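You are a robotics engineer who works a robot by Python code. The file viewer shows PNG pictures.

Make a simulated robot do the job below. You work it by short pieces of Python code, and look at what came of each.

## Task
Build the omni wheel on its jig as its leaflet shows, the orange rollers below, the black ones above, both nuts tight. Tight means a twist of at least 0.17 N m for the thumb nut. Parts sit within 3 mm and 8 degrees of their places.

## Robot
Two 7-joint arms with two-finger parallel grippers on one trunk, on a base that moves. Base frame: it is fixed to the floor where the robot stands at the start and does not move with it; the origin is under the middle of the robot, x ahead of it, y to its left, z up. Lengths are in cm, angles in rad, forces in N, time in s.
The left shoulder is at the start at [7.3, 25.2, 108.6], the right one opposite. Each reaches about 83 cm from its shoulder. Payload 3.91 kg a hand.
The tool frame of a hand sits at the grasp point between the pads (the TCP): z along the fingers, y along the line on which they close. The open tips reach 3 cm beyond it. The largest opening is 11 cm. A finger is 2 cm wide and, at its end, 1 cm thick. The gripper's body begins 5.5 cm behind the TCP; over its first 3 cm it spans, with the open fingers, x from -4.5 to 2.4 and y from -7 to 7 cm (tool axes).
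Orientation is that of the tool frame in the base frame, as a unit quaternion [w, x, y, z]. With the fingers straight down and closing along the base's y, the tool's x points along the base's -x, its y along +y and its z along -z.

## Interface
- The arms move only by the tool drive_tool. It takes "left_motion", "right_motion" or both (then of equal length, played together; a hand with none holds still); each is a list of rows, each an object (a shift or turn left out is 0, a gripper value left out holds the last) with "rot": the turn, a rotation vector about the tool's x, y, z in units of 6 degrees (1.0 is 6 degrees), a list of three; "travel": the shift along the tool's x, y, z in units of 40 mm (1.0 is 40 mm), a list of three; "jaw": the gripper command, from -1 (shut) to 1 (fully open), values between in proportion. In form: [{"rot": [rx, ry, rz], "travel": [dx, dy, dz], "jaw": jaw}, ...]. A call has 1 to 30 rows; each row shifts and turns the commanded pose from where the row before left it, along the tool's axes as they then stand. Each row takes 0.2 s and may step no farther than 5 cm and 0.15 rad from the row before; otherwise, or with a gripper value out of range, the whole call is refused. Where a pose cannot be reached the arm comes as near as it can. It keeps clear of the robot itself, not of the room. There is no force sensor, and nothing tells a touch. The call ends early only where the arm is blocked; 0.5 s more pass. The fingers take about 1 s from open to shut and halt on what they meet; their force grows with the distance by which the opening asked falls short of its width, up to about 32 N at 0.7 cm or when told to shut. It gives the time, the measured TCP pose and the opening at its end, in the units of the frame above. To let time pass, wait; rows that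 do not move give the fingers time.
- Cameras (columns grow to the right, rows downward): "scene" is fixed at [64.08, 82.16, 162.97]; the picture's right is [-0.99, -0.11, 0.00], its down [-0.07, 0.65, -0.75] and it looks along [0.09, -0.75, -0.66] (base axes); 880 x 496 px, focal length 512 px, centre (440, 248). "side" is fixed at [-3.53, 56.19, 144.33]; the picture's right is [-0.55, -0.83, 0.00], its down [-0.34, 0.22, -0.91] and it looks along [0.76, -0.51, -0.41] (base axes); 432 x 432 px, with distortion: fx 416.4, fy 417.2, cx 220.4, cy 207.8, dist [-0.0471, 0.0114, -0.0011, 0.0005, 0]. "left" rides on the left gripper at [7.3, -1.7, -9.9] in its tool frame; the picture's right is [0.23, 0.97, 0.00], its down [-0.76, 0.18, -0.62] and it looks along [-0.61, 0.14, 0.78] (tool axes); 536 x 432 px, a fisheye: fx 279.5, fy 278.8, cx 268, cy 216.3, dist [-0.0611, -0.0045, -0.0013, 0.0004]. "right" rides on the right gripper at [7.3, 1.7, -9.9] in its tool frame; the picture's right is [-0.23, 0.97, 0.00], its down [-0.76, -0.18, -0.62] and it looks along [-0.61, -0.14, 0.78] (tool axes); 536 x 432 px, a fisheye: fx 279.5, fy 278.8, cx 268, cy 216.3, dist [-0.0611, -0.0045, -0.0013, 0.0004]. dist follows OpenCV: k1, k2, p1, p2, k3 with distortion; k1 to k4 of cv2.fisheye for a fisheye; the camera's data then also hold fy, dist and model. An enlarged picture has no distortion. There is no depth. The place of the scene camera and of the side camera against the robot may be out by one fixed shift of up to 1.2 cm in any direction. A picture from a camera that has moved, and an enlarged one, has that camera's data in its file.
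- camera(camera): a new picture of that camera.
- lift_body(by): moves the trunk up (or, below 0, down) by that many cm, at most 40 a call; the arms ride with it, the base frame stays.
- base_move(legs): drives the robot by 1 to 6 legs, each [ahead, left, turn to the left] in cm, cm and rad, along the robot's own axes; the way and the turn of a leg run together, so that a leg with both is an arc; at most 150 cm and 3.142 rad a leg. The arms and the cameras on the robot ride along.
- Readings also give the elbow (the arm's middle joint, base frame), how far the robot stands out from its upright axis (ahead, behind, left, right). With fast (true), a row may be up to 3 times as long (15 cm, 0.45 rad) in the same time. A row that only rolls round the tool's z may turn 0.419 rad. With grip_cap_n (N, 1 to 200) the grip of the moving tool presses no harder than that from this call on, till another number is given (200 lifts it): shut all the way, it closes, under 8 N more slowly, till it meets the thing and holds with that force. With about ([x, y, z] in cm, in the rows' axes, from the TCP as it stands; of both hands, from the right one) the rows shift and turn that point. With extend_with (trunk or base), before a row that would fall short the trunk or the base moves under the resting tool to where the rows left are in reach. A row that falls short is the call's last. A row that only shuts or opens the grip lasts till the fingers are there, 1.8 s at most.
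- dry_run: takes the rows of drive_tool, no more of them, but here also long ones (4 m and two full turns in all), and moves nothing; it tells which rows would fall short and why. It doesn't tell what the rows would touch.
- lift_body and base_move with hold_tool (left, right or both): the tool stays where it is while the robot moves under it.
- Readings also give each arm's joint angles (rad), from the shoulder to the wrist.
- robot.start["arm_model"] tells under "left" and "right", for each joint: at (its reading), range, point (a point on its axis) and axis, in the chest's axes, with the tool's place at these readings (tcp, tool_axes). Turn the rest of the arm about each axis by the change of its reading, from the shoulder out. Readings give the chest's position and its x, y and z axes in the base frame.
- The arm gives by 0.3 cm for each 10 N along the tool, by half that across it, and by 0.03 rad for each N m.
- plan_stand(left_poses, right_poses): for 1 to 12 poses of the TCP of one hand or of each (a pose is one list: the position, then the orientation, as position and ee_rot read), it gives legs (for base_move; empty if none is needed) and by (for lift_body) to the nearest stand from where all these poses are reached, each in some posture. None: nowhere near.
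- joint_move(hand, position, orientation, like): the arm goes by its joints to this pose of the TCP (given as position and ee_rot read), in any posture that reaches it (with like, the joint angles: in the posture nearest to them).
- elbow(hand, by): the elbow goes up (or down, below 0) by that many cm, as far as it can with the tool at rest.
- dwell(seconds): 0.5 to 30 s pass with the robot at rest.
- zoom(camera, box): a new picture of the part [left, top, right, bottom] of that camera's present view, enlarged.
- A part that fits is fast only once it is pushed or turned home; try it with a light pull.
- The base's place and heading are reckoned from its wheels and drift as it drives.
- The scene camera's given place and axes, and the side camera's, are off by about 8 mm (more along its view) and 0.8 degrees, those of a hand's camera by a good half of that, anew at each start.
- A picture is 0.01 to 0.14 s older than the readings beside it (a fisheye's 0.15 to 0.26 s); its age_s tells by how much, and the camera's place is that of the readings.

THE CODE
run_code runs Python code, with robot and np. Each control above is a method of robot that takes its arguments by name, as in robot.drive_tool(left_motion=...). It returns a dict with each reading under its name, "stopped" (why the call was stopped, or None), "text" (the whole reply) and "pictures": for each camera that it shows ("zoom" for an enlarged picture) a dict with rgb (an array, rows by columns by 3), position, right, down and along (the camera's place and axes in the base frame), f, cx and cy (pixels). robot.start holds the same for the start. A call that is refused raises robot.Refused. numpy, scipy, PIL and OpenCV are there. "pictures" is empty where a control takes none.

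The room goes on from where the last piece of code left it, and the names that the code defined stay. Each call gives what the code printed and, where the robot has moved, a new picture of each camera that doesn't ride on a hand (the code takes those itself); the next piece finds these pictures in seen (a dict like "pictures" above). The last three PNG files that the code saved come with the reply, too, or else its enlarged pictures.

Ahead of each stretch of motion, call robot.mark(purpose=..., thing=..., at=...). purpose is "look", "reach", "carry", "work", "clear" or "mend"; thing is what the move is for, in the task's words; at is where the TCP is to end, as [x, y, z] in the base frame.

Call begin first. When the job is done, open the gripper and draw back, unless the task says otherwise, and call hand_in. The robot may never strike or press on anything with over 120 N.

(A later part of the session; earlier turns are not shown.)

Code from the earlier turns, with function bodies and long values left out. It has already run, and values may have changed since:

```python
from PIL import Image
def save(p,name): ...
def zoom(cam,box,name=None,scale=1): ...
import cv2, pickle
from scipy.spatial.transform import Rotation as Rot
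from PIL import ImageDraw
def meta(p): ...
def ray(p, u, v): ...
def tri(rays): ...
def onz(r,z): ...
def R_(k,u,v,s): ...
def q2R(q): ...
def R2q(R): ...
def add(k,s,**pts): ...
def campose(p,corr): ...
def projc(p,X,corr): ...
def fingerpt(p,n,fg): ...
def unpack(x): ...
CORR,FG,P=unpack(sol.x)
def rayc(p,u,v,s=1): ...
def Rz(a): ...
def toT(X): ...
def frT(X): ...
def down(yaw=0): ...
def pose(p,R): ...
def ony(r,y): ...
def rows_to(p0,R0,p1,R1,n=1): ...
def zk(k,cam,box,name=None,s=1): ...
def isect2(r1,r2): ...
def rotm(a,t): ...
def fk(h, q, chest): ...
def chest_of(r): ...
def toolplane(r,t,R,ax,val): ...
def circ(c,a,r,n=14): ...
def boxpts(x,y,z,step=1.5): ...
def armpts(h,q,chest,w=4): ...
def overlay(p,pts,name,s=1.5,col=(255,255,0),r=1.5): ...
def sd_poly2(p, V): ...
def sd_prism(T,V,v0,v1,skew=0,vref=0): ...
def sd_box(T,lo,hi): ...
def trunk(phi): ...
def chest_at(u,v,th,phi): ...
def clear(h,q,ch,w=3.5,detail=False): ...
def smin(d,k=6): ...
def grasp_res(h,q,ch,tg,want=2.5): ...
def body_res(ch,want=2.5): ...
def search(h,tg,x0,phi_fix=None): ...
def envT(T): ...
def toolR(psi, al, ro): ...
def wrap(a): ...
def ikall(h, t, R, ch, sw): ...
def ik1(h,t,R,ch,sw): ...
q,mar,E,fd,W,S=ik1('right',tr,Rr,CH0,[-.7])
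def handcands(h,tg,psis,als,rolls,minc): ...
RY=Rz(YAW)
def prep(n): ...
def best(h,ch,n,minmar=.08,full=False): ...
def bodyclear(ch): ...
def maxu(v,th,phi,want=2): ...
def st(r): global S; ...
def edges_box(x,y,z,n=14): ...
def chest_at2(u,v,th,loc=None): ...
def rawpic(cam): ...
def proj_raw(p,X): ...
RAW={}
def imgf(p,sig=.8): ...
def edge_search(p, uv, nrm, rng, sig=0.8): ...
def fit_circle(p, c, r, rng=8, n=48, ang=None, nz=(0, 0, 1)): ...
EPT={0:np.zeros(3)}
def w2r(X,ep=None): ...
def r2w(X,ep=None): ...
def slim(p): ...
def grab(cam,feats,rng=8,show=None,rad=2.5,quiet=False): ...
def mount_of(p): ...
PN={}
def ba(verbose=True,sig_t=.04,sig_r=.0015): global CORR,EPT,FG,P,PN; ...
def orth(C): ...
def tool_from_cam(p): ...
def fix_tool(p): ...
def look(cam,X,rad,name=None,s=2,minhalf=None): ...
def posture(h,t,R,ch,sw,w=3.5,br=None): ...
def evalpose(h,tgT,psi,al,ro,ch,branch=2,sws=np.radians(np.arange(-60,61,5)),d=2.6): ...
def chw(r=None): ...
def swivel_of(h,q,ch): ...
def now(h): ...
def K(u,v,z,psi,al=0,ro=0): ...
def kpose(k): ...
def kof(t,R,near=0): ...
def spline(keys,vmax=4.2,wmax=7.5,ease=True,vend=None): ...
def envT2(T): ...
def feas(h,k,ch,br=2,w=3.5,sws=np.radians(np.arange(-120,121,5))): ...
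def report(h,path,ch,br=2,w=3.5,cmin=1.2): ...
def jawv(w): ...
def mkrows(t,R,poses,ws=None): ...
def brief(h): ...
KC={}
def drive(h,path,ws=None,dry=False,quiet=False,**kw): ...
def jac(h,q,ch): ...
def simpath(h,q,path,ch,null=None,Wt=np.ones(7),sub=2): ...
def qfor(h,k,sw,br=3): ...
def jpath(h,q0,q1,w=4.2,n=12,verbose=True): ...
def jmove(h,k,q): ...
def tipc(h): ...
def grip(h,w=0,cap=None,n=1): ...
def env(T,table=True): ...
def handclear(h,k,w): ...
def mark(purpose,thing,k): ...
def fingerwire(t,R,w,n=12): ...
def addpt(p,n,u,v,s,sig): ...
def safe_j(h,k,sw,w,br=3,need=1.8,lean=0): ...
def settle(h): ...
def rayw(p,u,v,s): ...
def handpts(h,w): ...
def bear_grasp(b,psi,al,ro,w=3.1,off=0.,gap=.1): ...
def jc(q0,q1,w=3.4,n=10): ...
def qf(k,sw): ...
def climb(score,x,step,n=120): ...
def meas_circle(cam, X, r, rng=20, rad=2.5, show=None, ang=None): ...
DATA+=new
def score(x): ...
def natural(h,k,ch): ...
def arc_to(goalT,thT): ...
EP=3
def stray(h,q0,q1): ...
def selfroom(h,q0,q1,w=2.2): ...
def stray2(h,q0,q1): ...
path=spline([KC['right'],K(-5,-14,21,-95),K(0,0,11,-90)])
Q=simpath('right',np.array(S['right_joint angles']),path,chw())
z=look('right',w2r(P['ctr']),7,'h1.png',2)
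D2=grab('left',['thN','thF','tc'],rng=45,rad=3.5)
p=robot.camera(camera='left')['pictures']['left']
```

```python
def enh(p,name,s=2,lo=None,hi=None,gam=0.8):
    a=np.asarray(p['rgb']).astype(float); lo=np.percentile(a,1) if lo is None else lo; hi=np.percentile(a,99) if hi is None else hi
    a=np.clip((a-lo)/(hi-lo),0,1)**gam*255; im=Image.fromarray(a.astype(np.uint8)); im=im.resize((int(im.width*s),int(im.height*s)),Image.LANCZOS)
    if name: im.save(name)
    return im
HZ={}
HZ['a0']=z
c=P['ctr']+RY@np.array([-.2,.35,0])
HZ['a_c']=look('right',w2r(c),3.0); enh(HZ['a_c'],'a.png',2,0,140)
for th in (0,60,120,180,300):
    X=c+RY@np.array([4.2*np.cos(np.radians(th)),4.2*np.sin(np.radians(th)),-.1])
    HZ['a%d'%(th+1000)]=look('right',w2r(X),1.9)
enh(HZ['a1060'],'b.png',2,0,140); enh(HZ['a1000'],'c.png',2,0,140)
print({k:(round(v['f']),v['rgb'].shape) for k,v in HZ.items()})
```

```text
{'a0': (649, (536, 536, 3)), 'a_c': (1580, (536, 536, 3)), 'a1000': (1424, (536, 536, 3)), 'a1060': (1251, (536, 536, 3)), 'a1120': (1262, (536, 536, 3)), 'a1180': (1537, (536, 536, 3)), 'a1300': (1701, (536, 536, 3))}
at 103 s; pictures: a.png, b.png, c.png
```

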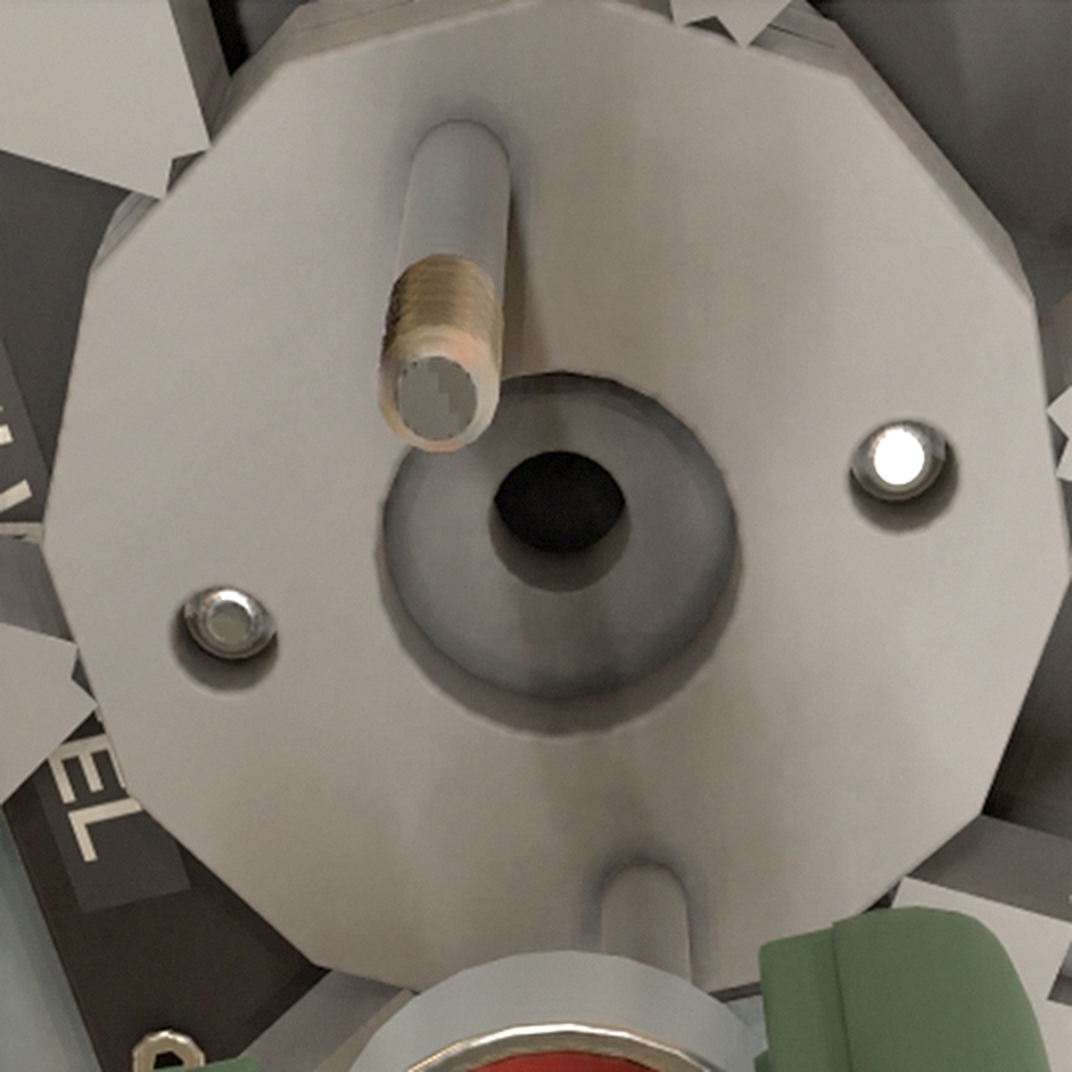

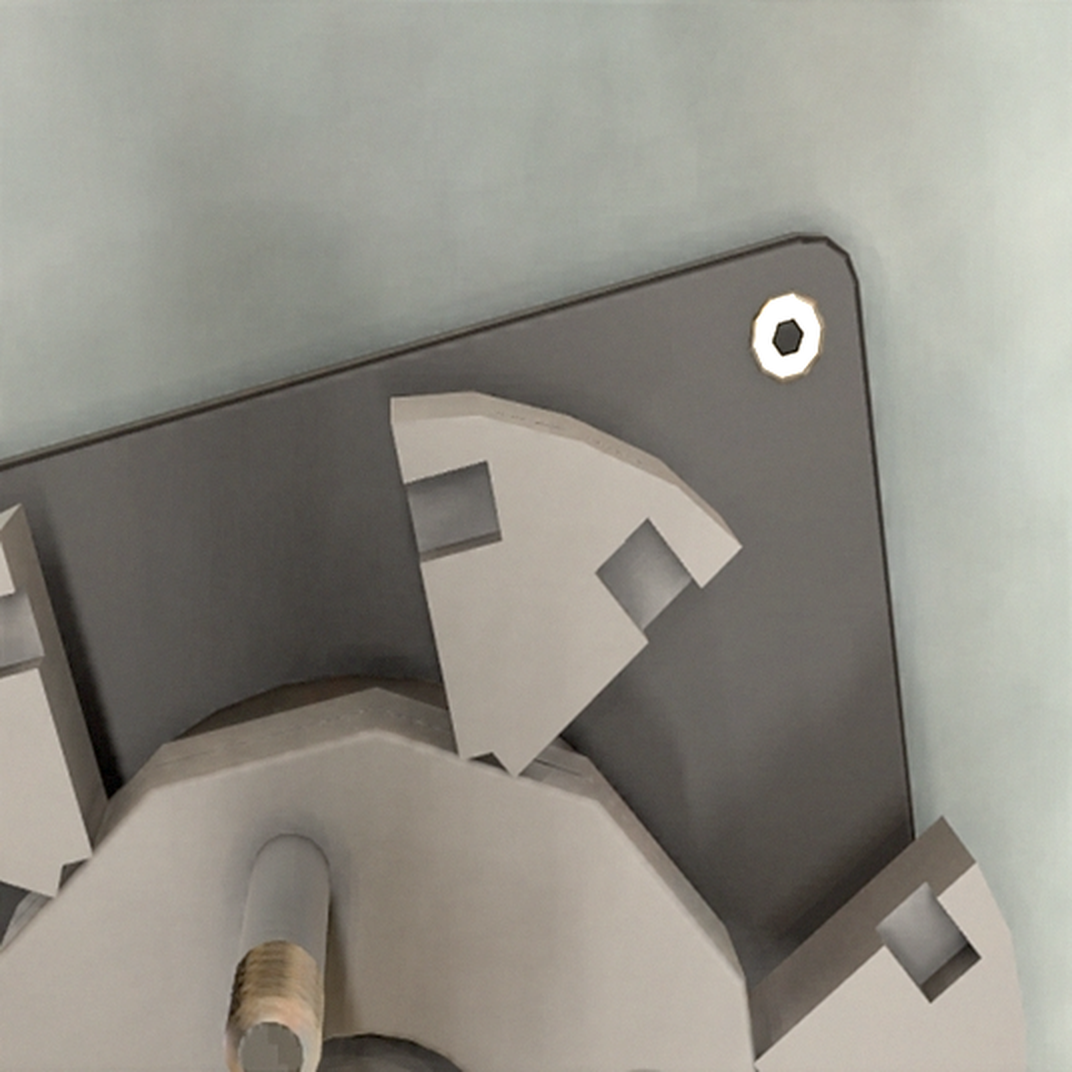

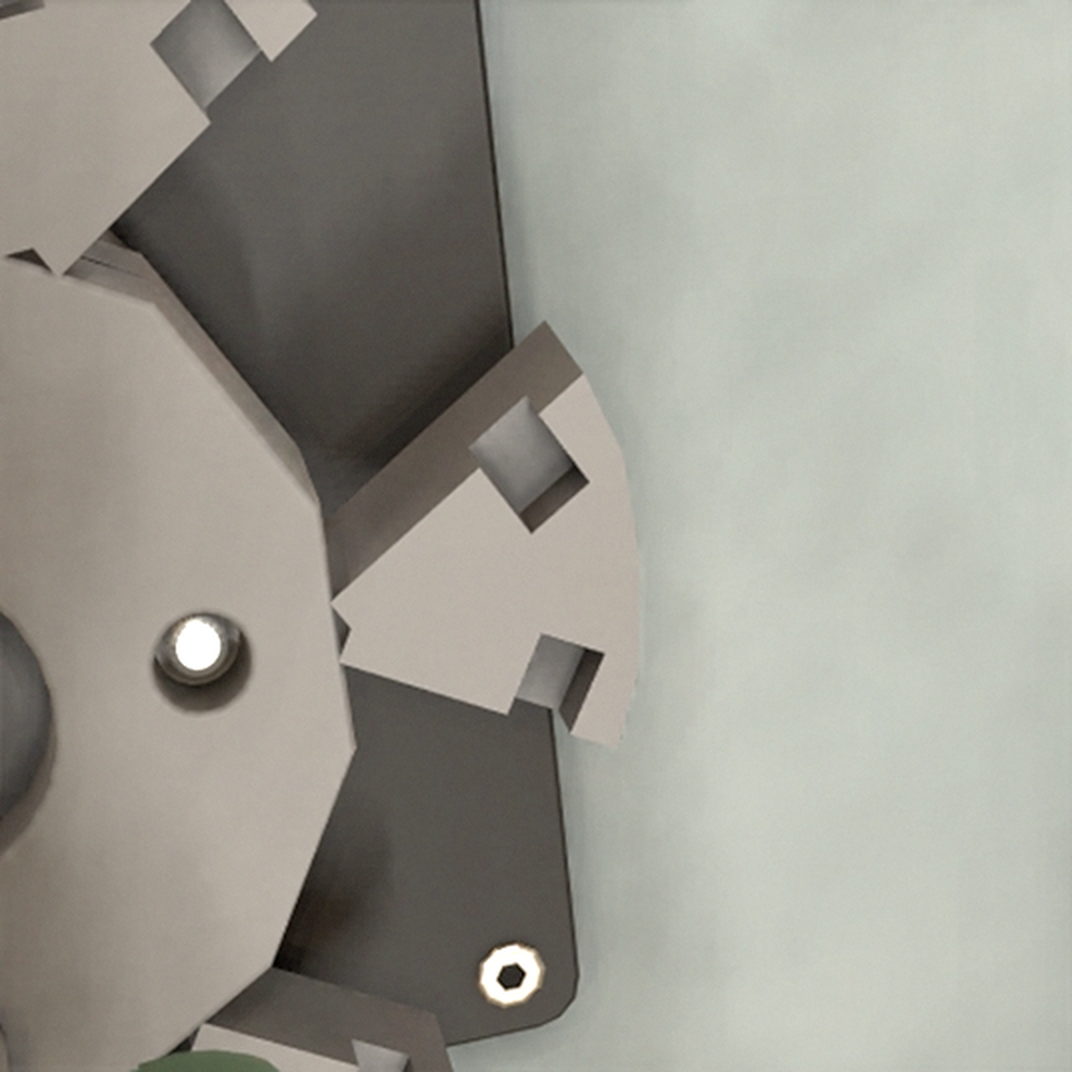

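```python
DATA+=D2
for n,u,v in(('ctr',559.5,554.5),('holeN',224,639),('holeF',904,476)): addpt(HZ['a_c'],n,u,v,2,.7)
addpt(HZ['a1060'],'scrFL',788,337,2,.6); addpt(HZ['a0'],'scrNL',189.5,317.5,2,.5)
ba(sig_t=.09)
for v in HZ.values(): v['ep']=EP
zt=P['ctr'][2]
def hp(p,u,v,s=2,z=None): return toT(onz(rayw(p,u,v,s),zt if z is None else z))
print('ctr',hp(HZ['a_c'],559.5,554.5),'holes',hp(HZ['a_c'],224,639),hp(HZ['a_c'],904,476),toT(P['ctr']),toT(P['holeN']),toT(P['holeF']))
c0=hp(HZ['a_c'],559.5,554.5)
def gapco(X,th): 
    e=np.array([np.cos(np.radians(th)),np.sin(np.radians(th))]); d=(X-c0)[:2]; return np.array([d@e,d@[-e[1],e[0]]]).round(3)
for key,th,pts in(('a1060',90,[(403.5,483),(420,563),(487,461),(502,540)]),('a1060',30,[(701,588),(648,642),(649,519),(595,573)]),('a1000',30,[(538,413),(480,468),(589,481),(532,534)]),('a1000',-30,[(572,733),(509,715),(604,652),(541,633)])):
    print(key,th,[gapco(hp(HZ[key],*q),th).tolist() for q in pts])
enh(HZ['a1120'],'a.png',2,0,140); enh(HZ['a1180'],'b.png',2,0,140); enh(HZ['a1300'],'c.png',2,0,140)
```

```text
rms 0.36 N 235
scene [-1.2479, 0.0565, -0.5633, 0.0059, -0.0037, -0.0003] [0.154, 0.1188, 0.1407, 0.0007, 0.0013, 0.0011]
side [-0.433, -0.0329, 0.4475, 0.0041, -0.0061, -0.0003] [0.1359, 0.1577, 0.1141, 0.0012, 0.0014, 0.0009]
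left [0.0074, -0.0454, 0.3405, -0.005, 0.0037, -0.001] [0.0266, 0.0613, 0.0841, 0.0012, 0.0013, 0.0011]
right [0.1316, -0.0053, 0.5278, -0.0026, 0.0108, 0.0079] [0.0207, 0.0602, 0.0763, 0.001, 0.0011, 0.0011]
FG [0.95  0.077 2.954] [0.012 0.014 0.09 ] EPT {0: array([0., 0., 0.]), 1: array([-0.056,  0.207,  0.006]), 2: array([0.138, 0.086, 0.007]), 3: array([0.12 , 1.2  , 0.019])}
ctr [ 67.734 -17.505  88.859]
pose noise rms [0.054, 0.0463, 0.0915, 0.0003, 0.0005, 0.0006]
bad []
ctr [0.056 0.212 3.714] holes [-2.129  0.19   3.714] [2.221 0.185 3.714] [0.024 0.013 3.714] [-2.171  0.011  3.719] [2.22  0.003 3.72 ]
a1060 90 [[4.447, -1.35], [3.971, -1.351], [4.44, -1.919], [3.974, -1.921]]
a1060 30 [[4.451, 1.337], [3.978, 1.336], [4.453, 1.891], [3.982, 1.902]]
a1000 30 [[4.453, -1.379], [3.98, -1.391], [4.45, -1.947], [3.982, -1.961]]
a1000 -30 [[4.494, 1.336], [4.026, 1.327], [4.473, 1.902], [4.01, 1.896]]
at 103 s; pictures: a.png, b.png, c.png
```

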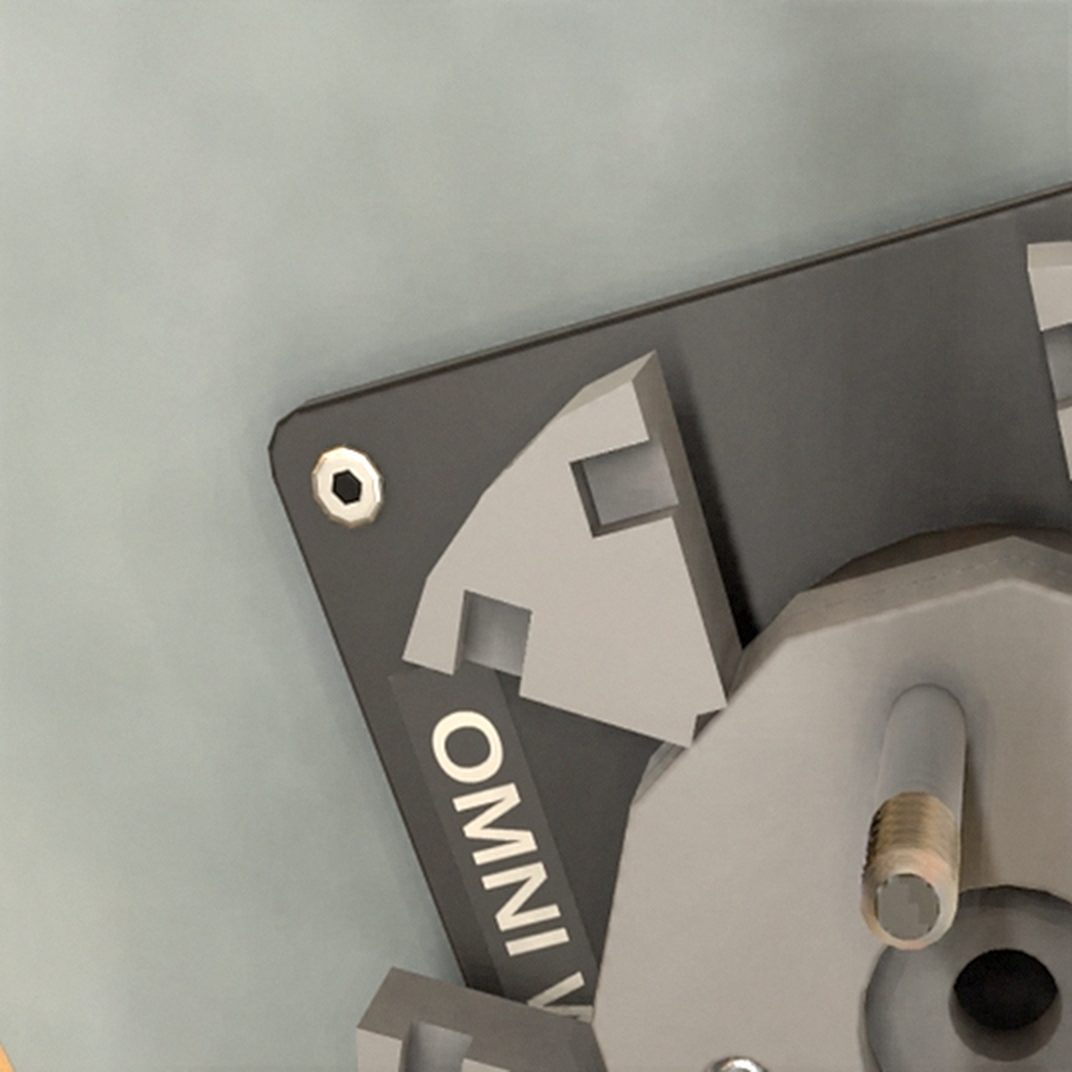

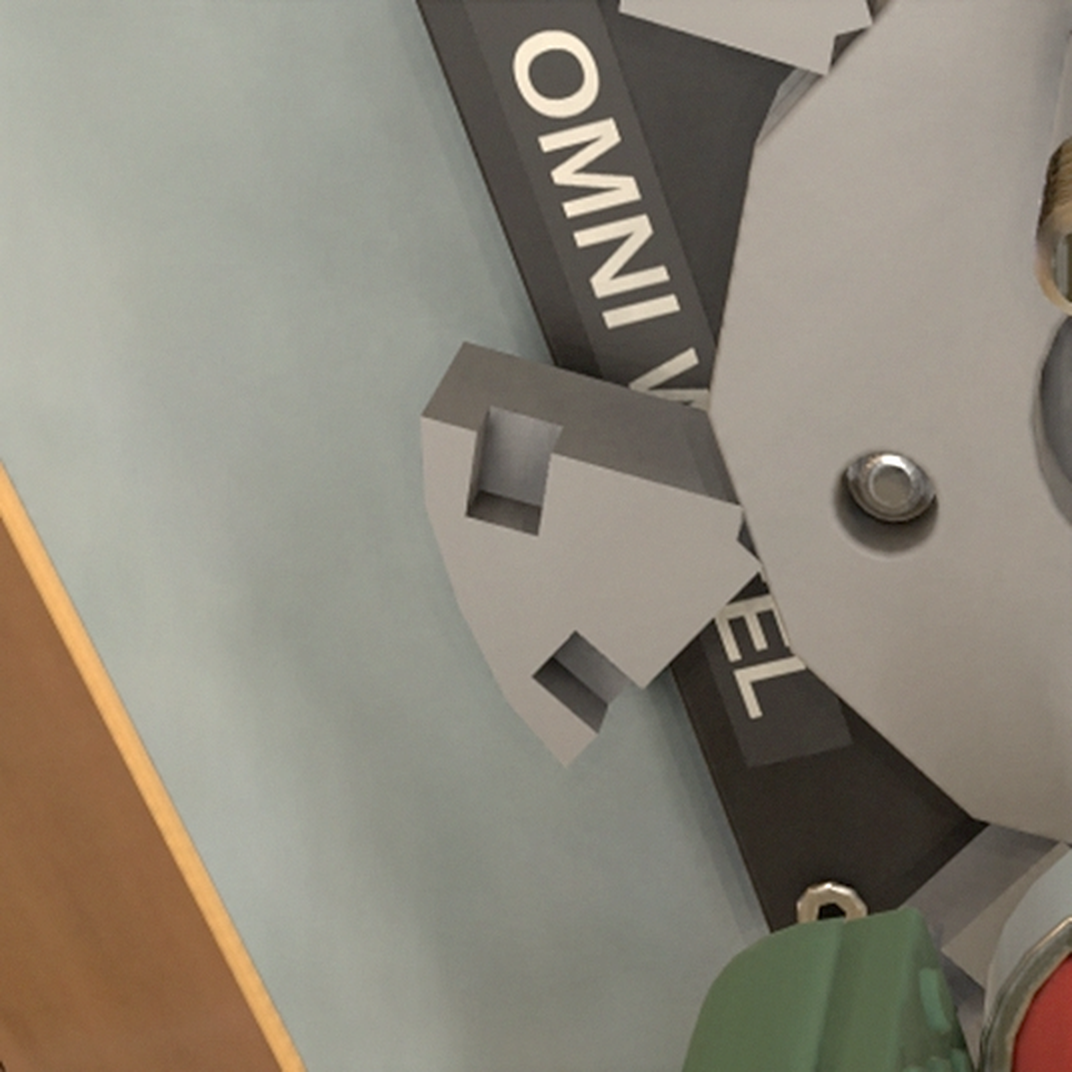

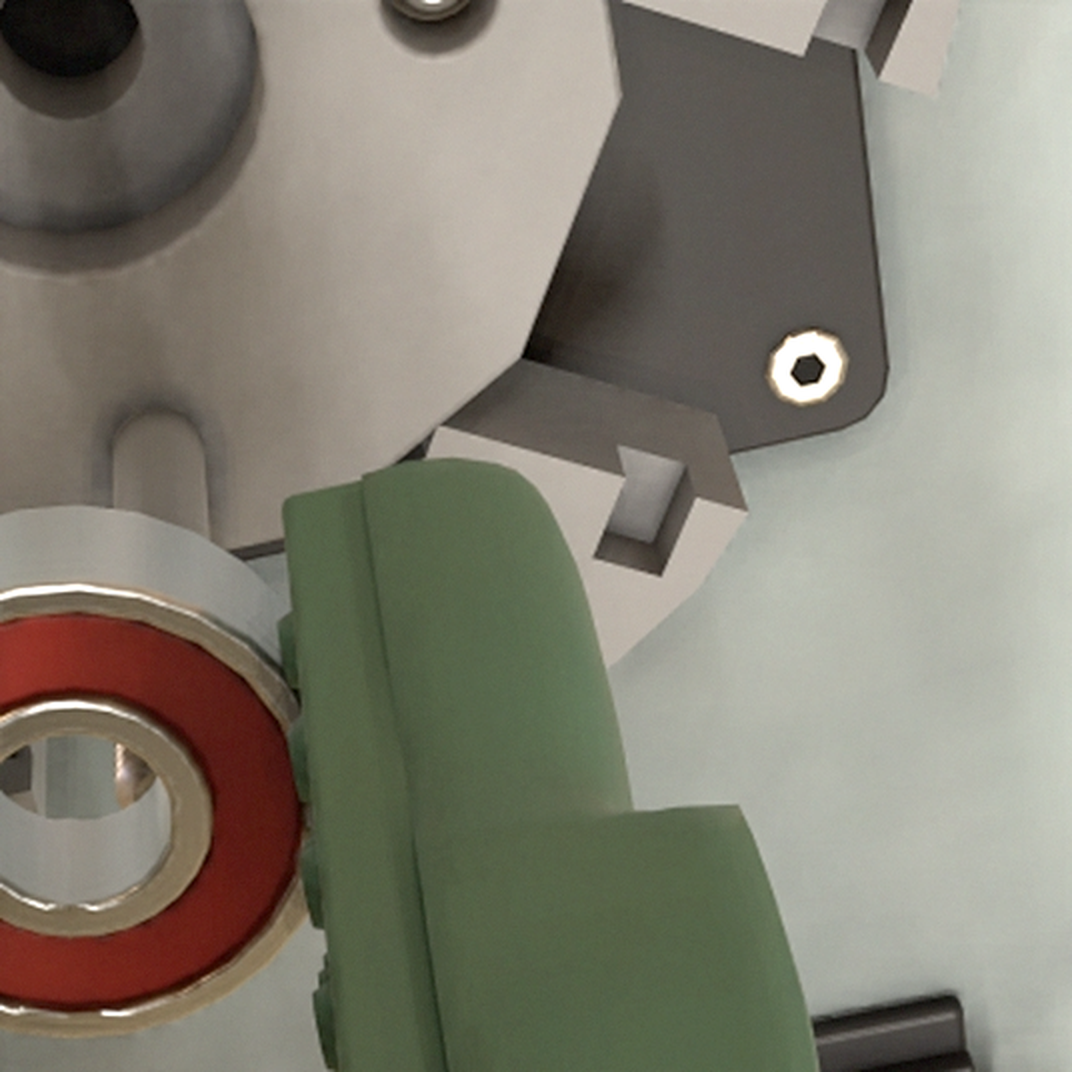

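```python
def seg(a,b,step=.07,trim=.06):
    a,b=np.array(a,float),np.array(b,float); L=np.linalg.norm(b-a); d=(b-a)/L; n=max(2,int((L-2*trim)/step)+1)
    return a+d*np.linspace(trim,L-trim,n)[:,None],np.tile(d,(n,1))
def arc(c,r,n=48,a0=0,a1=360,ax='z'):
    a=np.radians(np.linspace(a0,a1,n,endpoint=(a1-a0)!=360)); 
    if ax=='z': return np.array(c)+r*np.c_[np.cos(a),np.sin(a),0*a],np.c_[-np.sin(a),np.cos(a),0*a]
    if ax=='y': return np.array(c)+r*np.c_[np.cos(a),0*a,np.sin(a)],np.c_[-np.sin(a),0*a,np.cos(a)]
def cat(L): return np.vstack([l[0] for l in L]),np.vstack([l[1] for l in L])
def slotmodel(g,ths):
    r0,r1,t0,t1=g[:4]; L=[]
    for th in ths:
        Q=Rz(np.radians(th))
        for s in(1,-1):
            for a,b in(((3.0,t0),(r0,t0)),((r1,t0),(r1+.4,t0)),((r0,t0),(r0,t1)),((r1,t0),(r1,t1)),((r0,t1),(r1,t1))):
                n={0:12,1:5}.get(0 if a[0]==3.0 else 1); A=np.array([a[0],s*a[1],0]);B=np.array([b[0],s*b[1],0]); d=(B-A)/np.linalg.norm(B-A)
                L.append((np.linspace(A+d*.07,B-d*.07,n)@Q.T,np.tile(Q@d,(n,1))))
    return cat(L)
def hubmodel(g):
    return cat([slotmodel(g,range(30,360,60)),arc([0,0,0],g[4],48),arc([g[5],0,0],g[6],16),arc([-g[5],0,0],g[6],16)])
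def pose_apply(x,X,t0,R0):   # x: shift (world axes), rotvec (world axes)
    return X@(Rot.from_rotvec(x[3:6]).as_matrix()@R0).T+t0+x[:3]
def fit_model(ps,model,t0,R0,g0=(),sd=(9,9,9,1e-4,1e-4,.1),gsd=(),rng=12,mask=None,show=None,s=2,gmin=.5,verbose=True,steps=(3,2,1.5,1.5),sig=.4):
    # pose of an edge model in the frame of these pictures' camera places
    if isinstance(ps,dict): ps=[ps]
    g0=np.array(g0,float); x=np.zeros(6+len(g0)); SD=np.r_[sd,gsd]
    def pts(x):
        X,Tn=model(g0+x[6:]); return pose_apply(x,X,t0,R0),pose_apply(x,X+.01*Tn,t0,R0)
    def geo(p,x):
        A,B=pts(x); uv=projc(p,A,CORR); tg=projc(p,B,CORR)-uv; nr=np.stack([tg[:,1],-tg[:,0]],1); nr/=np.linalg.norm(nr,axis=1)[:,None]+1e-12
        H,W=p['rgb'].shape[:2]; ok=(uv[:,0]>6)&(uv[:,0]<W-6)&(uv[:,1]>6)&(uv[:,1]<H-6)
        if mask is not None: ok&=mask(p,uv,A)
        return uv,nr,ok
    if rng>0:
        p=ps[0]; uv,nr,ok=geo(p,x); uv,nr=uv[ok],nr[ok]; t,g=edge_search(p,uv,nr,rng*1.5); g=np.minimum(g,np.percentile(g.max(1),40)); G=np.arange(-rng,rng+.1,1.); bs=-1
        for dx in G:
            off=(dx*nr[:,0])[None,:]+G[:,None]*nr[:,1][None,:]; ii=np.clip(np.round((off-t[0])*2).astype(int),0,len(t)-1); sc=g[np.arange(len(uv))[None,:],ii].sum(1)
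            if sc.max()>bs: bs=sc.max(); sh=np.array([dx,G[sc.argmax()]])
        c=pts(x)[0][ok].mean(0); u=projc(p,c,CORR)+sh; x[:3]=onz(rayc(p,u[0]-.5,u[1]-.5),c[2])-c
    for rg in steps:
        obs=[]
        for p in ps:
            uv,nr,ok=geo(p,x); t,g=edge_search(p,uv,nr,rg); k0=g.argmax(1); k=np.clip(k0,1,len(t)-2); ar=np.arange(len(uv))
            y0,y1,y2=g[ar,k-1],g[ar,k],g[ar,k+1]; off=t[k]+.5*np.clip(.5*(y0-y2)/(y0-2*y1+y2-1e-9),-1,1)
            ok&=(k0==k)&(y1>gmin); w=np.sqrt(np.minimum(y1/max(np.median(y1[ok]) if ok.any() else 1,1e-6),1)); obs.append((ok,uv+nr*off[:,None],nr,w))
        def f(x):
            A=pts(x)[0]; return np.concatenate([((projc(p,A[ok],CORR)-e[ok])*nr[ok]).sum(1)*w[ok]/sig for p,(ok,e,nr,w) in zip(ps,obs)])
        for it in range(4):
            r=f(x); J=np.stack([(f(x+1e-4*np.eye(len(x))[i])-r)/1e-4 for i in range(len(x))],1); W=1/(1+r**2)
            Hm=J.T@(J*W[:,None])+np.diag(1/SD**2); x=x-np.linalg.solve(Hm,J.T@(W*r)+x/SD**2)
    r=f(x); err=np.sqrt(np.diag(np.linalg.inv(Hm)))
    if show:
        p=ps[0]; im=enh(p,None,s); d=ImageDraw.Draw(im); ok=obs[0][0]
        for (u,v),o in zip(projc(p,pts(x)[0],CORR)*s,ok): d.ellipse([u-1,v-1,u+1,v+1],fill=(255,255,0) if o else (255,0,255))
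        im.save(show)
    if verbose: print('  fit n',len(r),'med px',round(float(np.median(np.abs(r))*sig),2),'sd',err[:3].round(3),np.degrees(err[3:6]).round(2),'g',(g0+x[6:]).round(3))
    return t0+x[:3],Rot.from_rotvec(x[3:6]).as_matrix()@R0,g0+x[6:]
def nogreen(p,uv,A=None):
    a=p.get('_gm')
    if a is None:
        im=np.asarray(p['rgb']).astype(float); im=cv2.GaussianBlur(im,(0,0),1.5); m=(im[...,1]>1.16*im[...,0])&(im[...,1]>1.16*im[...,2])&(im[...,1]>12); a=p['_gm']=cv2.dilate(cv2.morphologyEx(m.astype(np.uint8),cv2.MORPH_OPEN,np.ones((3,3),np.uint8)),np.ones((9,9),np.uint8))>0
    H,W=a.shape; return ~a[np.clip(uv[:,1].astype(int),0,H-1),np.clip(uv[:,0].astype(int),0,W-1)]
import cv2
def RT(): return Rz(EPT[EP][2])@RY     # table axes in the reading frame
HG=[3.975,4.45,1.35,1.92,1.14,2.18,.345]
ps=[look('right',w2r(P['ctr']),5.8)]+[HZ[k] for k in('a_c','a1000','a1060','a1120','a1180','a1300')]
t,R,g=fit_model(ps,hubmodel,w2r(frT([.05,.2,3.714])),RT(),HG,sd=(9,9,1e-4,1e-4,1e-4,.1),gsd=[.1]*7,rng=5,mask=nogreen,show='a.png')
print(toT(r2w(t)),np.degrees(Rot.from_matrix(RT().T@R).as_rotvec()))
t,R,g=fit_model(ps,hubmodel,t,R,g,sd=(9,9,1e-4,.1,.1,.1),gsd=[.1]*7,rng=0,mask=nogreen)
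print(toT(r2w(t)),np.degrees(Rot.from_matrix(RT().T@R).as_rotvec()))
```

```text
  fit n 995 med px 0.15 sd [0. 0. 0.] [0.01 0.01 0.  ] g [4.01  4.48  1.36  1.933 1.129 2.173 0.33 ]
[0.041 0.178 3.714] [ 0.004 -0.001 -0.002]
  fit n 996 med px 0.14 sd [0. 0. 0.] [0.03 0.02 0.01] g [4.011 4.481 1.361 1.934 1.129 2.173 0.33 ]
[0.041 0.178 3.714] [ 0.12  -0.043 -0.004]
at 103 s; pictures: a.png
```

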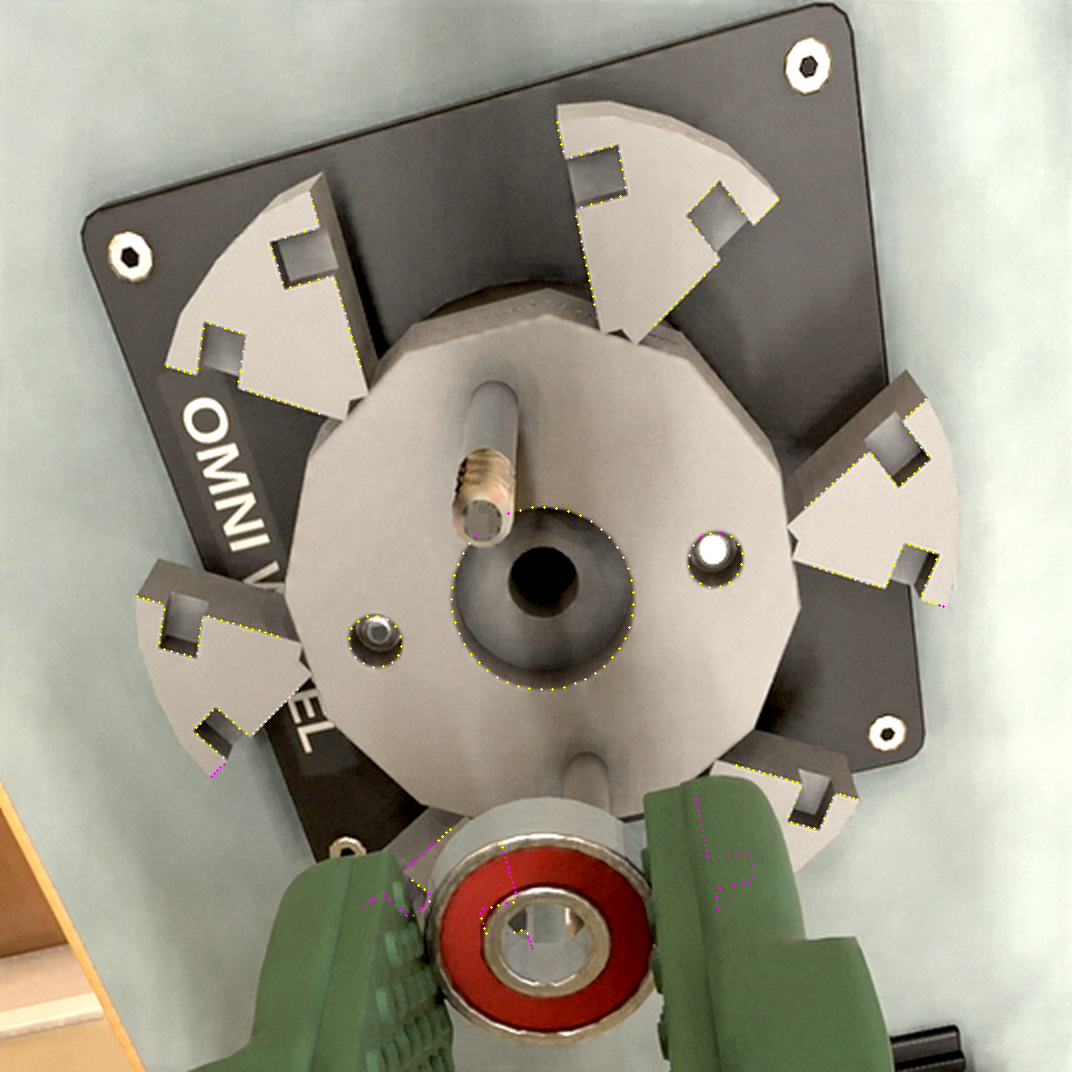

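```python
HG=[4.06,4.54,1.378,1.958,1.143,2.2,.334]
t,R,g=fit_model(ps,hubmodel,t,R,HG,sd=(9,9,9,1e-4,1e-4,.1),gsd=[1e-4]*7,rng=0,mask=nogreen,steps=(4,3,2,1.5))
print('hub',toT(r2w(t)),PN[('right',103.4)])
hubA=(t.copy(),ps[0]['tool']['right'])
zb=look('right',tipc('right'),1.5); enh(zb,'a.png',2)
za=look('right',w2r(frT([8.9,4.1,.6])),1.6); enh(za,'b.png',2)
ring=lambda g: cat([arc([0,0,0],g[0],64),arc([0,0,0],g[1],40)])
tA,RA,gA=fit_model(za,ring,w2r(frT([8.9,4.1,.6+toT(r2w(t))[2]-3.65])),RT(),[.945,.55],sd=(9,9,1e-4,1e-4,1e-4,1e-4),gsd=[.1,.1],rng=60,show='b.png')
print('bearA',toT(r2w(tA)))
tt,RR=zb['tool']['right']
tb,Rb,gb=fit_model(zb,ring,tt+RR[:,2]*2.52,RT(),gA,sd=(9,9,1e-4,1e-4,1e-4,1e-4),gsd=[.1,.1],rng=20,mask=nogreen,show='a.png')
print('held',((tb-tt)@RR).round(3))
```

```text
fit n 995 med px 0.15 sd [0.    0.001 0.002] [0.01 0.01 0.  ] g [4.06  4.54  1.378 1.958 1.143 2.2   0.334]
hub [0.019 0.092 3.463] [ 0.004 -0.117  0.206  0.    -0.    -0.   ]
  fit n 104 med px 0.09 sd [0.001 0.001 0.   ] [0.01 0.01 0.01] g [0.958 0.549]
bearA [8.766 4.058 0.413]
  fit n 93 med px 0.29 sd [0.001 0.001 0.   ] [0.01 0.01 0.01] g [0.938 0.561]
held [-0.03   0.028  2.52 ]
at 103 s; pictures: b.png, a.png
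```

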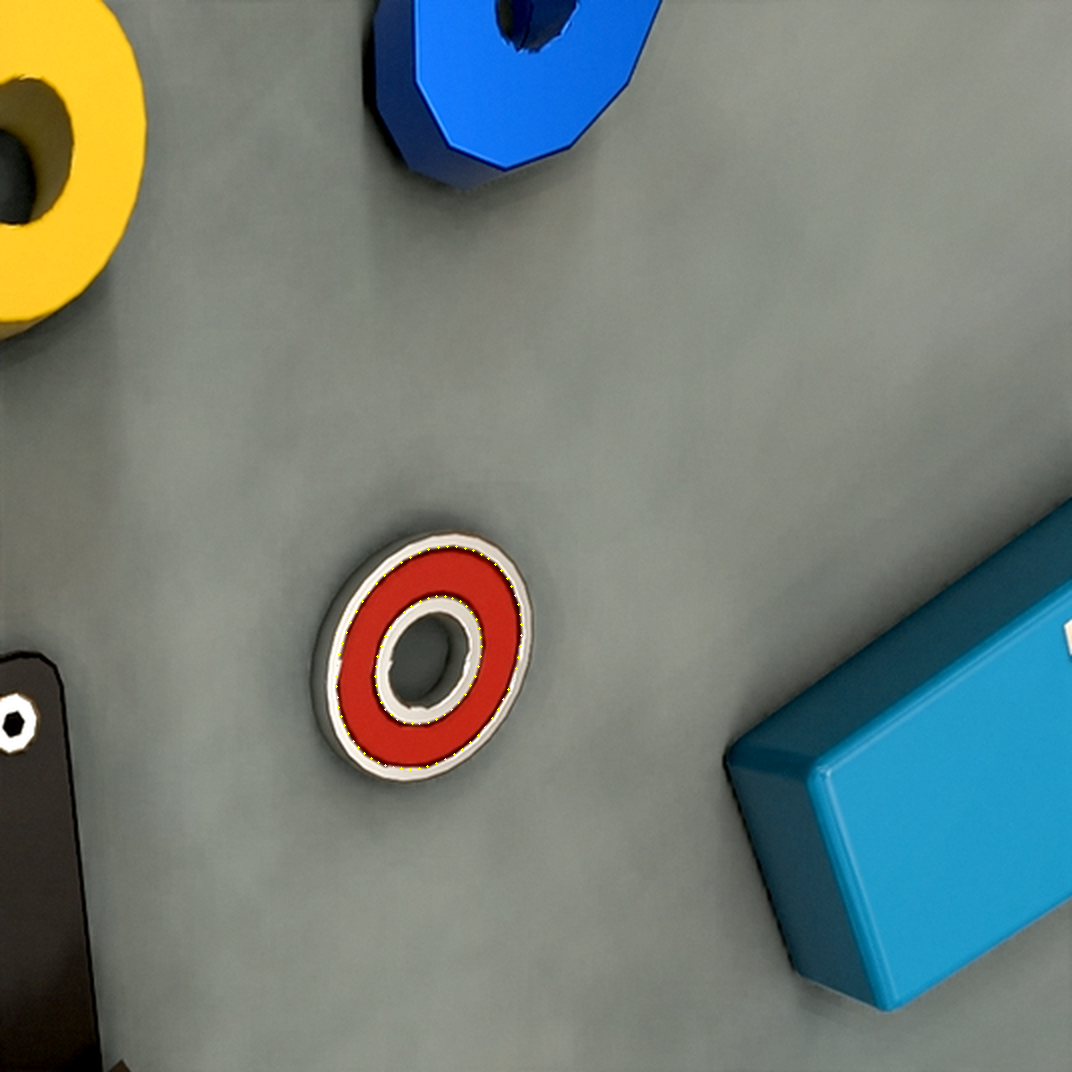

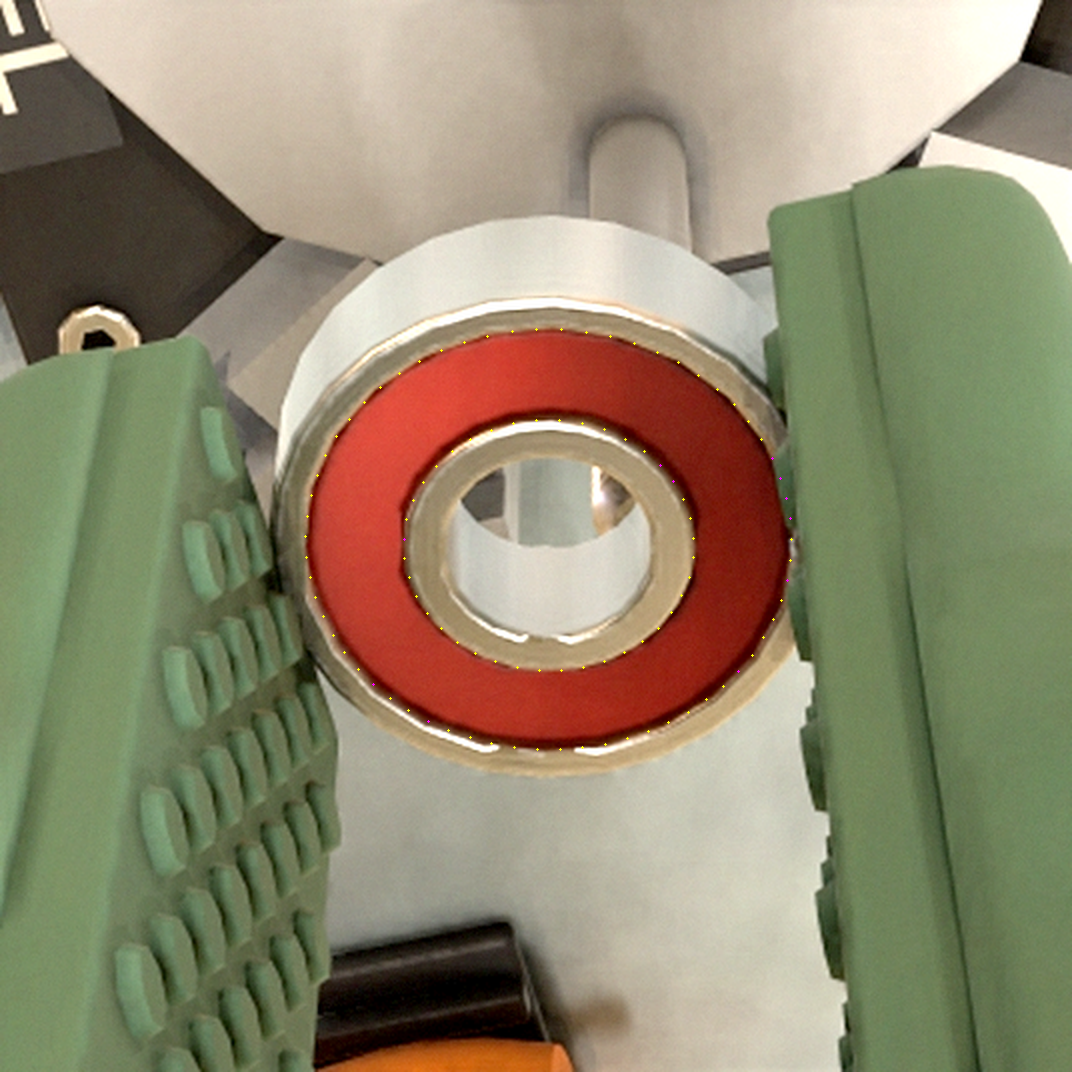

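```python
def hubfit(h='right',guess=None,show=None,rng=14,model=None,g=None,mask=nogreen,rad=5.8,verbose=False,tilt=1e-4):
    X=w2r(P['ctr']) if guess is None else guess
    p=look(h,X,rad); model=model or hubmodel; g=HG if g is None else g
    t,R,_=fit_model(p,model,X,RT(),g,sd=(9,9,9,tilt,tilt,.1),gsd=[1e-4]*len(g),rng=rng,mask=mask,steps=(4,3,2,1.5,1.5),show=show,verbose=verbose)
    tt,RR=p['tool'][h]; return (t-tt)@RR,RR.T@R,t,R,p
path=spline([KC['right'],K(.05,.1,4.9,-90)],vmax=2.5)
drive('right',np.vstack([path,path[-1]]))
a=hubfit(verbose=True); print('hub in tool',a[0].round(3),toT(r2w(a[2])),RAW['right'][1].get('age_s'))
st(robot.dwell(seconds=.5)); brief('right')
a=hubfit(verbose=True,show='a.png'); print('hub in tool',a[0].round(3),toT(r2w(a[2])),RAW['right'][1].get('age_s'))
zs=look('scene',P['ctr']+[0,0,1],4.5); enh(zs,'b.png',1.3)
zb=look('right',tipc('right')+[0,0,-.6],2); enh(zb,'c.png',2)
```

```text
t=104.3 stopped=None k=[  0.13  -0.12   4.83 -90.14  -0.09   0.12] w=2.06 sw=-85 q=[ 1.77  0.52 -1.77  2.   -1.75  1.39 -0.4 ] chest=[ 34.3   0.9 122.3] err=[ 0.08 -0.21 -0.07] [-0.09  0.12 -0.14]
  fit n 305 med px 0.08 sd [0.001 0.002 0.004] [0.01 0.01 0.01] g [4.06  4.54  1.378 1.958 1.143 2.2   0.334]
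hub in tool [-0.159 -0.019  4.433] [ 0.112 -0.251  3.43 ] 0.202
t=104.8 stopped=None k=[  0.11  -0.12   4.86 -90.14  -0.09   0.12] w=2.06 sw=-86 q=[ 1.77  0.52 -1.77  2.01 -1.75  1.39 -0.4 ] chest=[ 34.3   0.9 122.3] err=[ 0.07 -0.21 -0.04] [-0.09  0.12 -0.14]
  fit n 302 med px 0.09 sd [0.001 0.002 0.003] [0.01 0.01 0.01] g [4.06  4.54  1.378 1.958 1.143 2.2   0.334]
hub in tool [-0.171 -0.011  4.062] [ 0.098 -0.259  3.84 ] 0.213
at 105 s; pictures: scene, side, a.png, b.png, c.png
```

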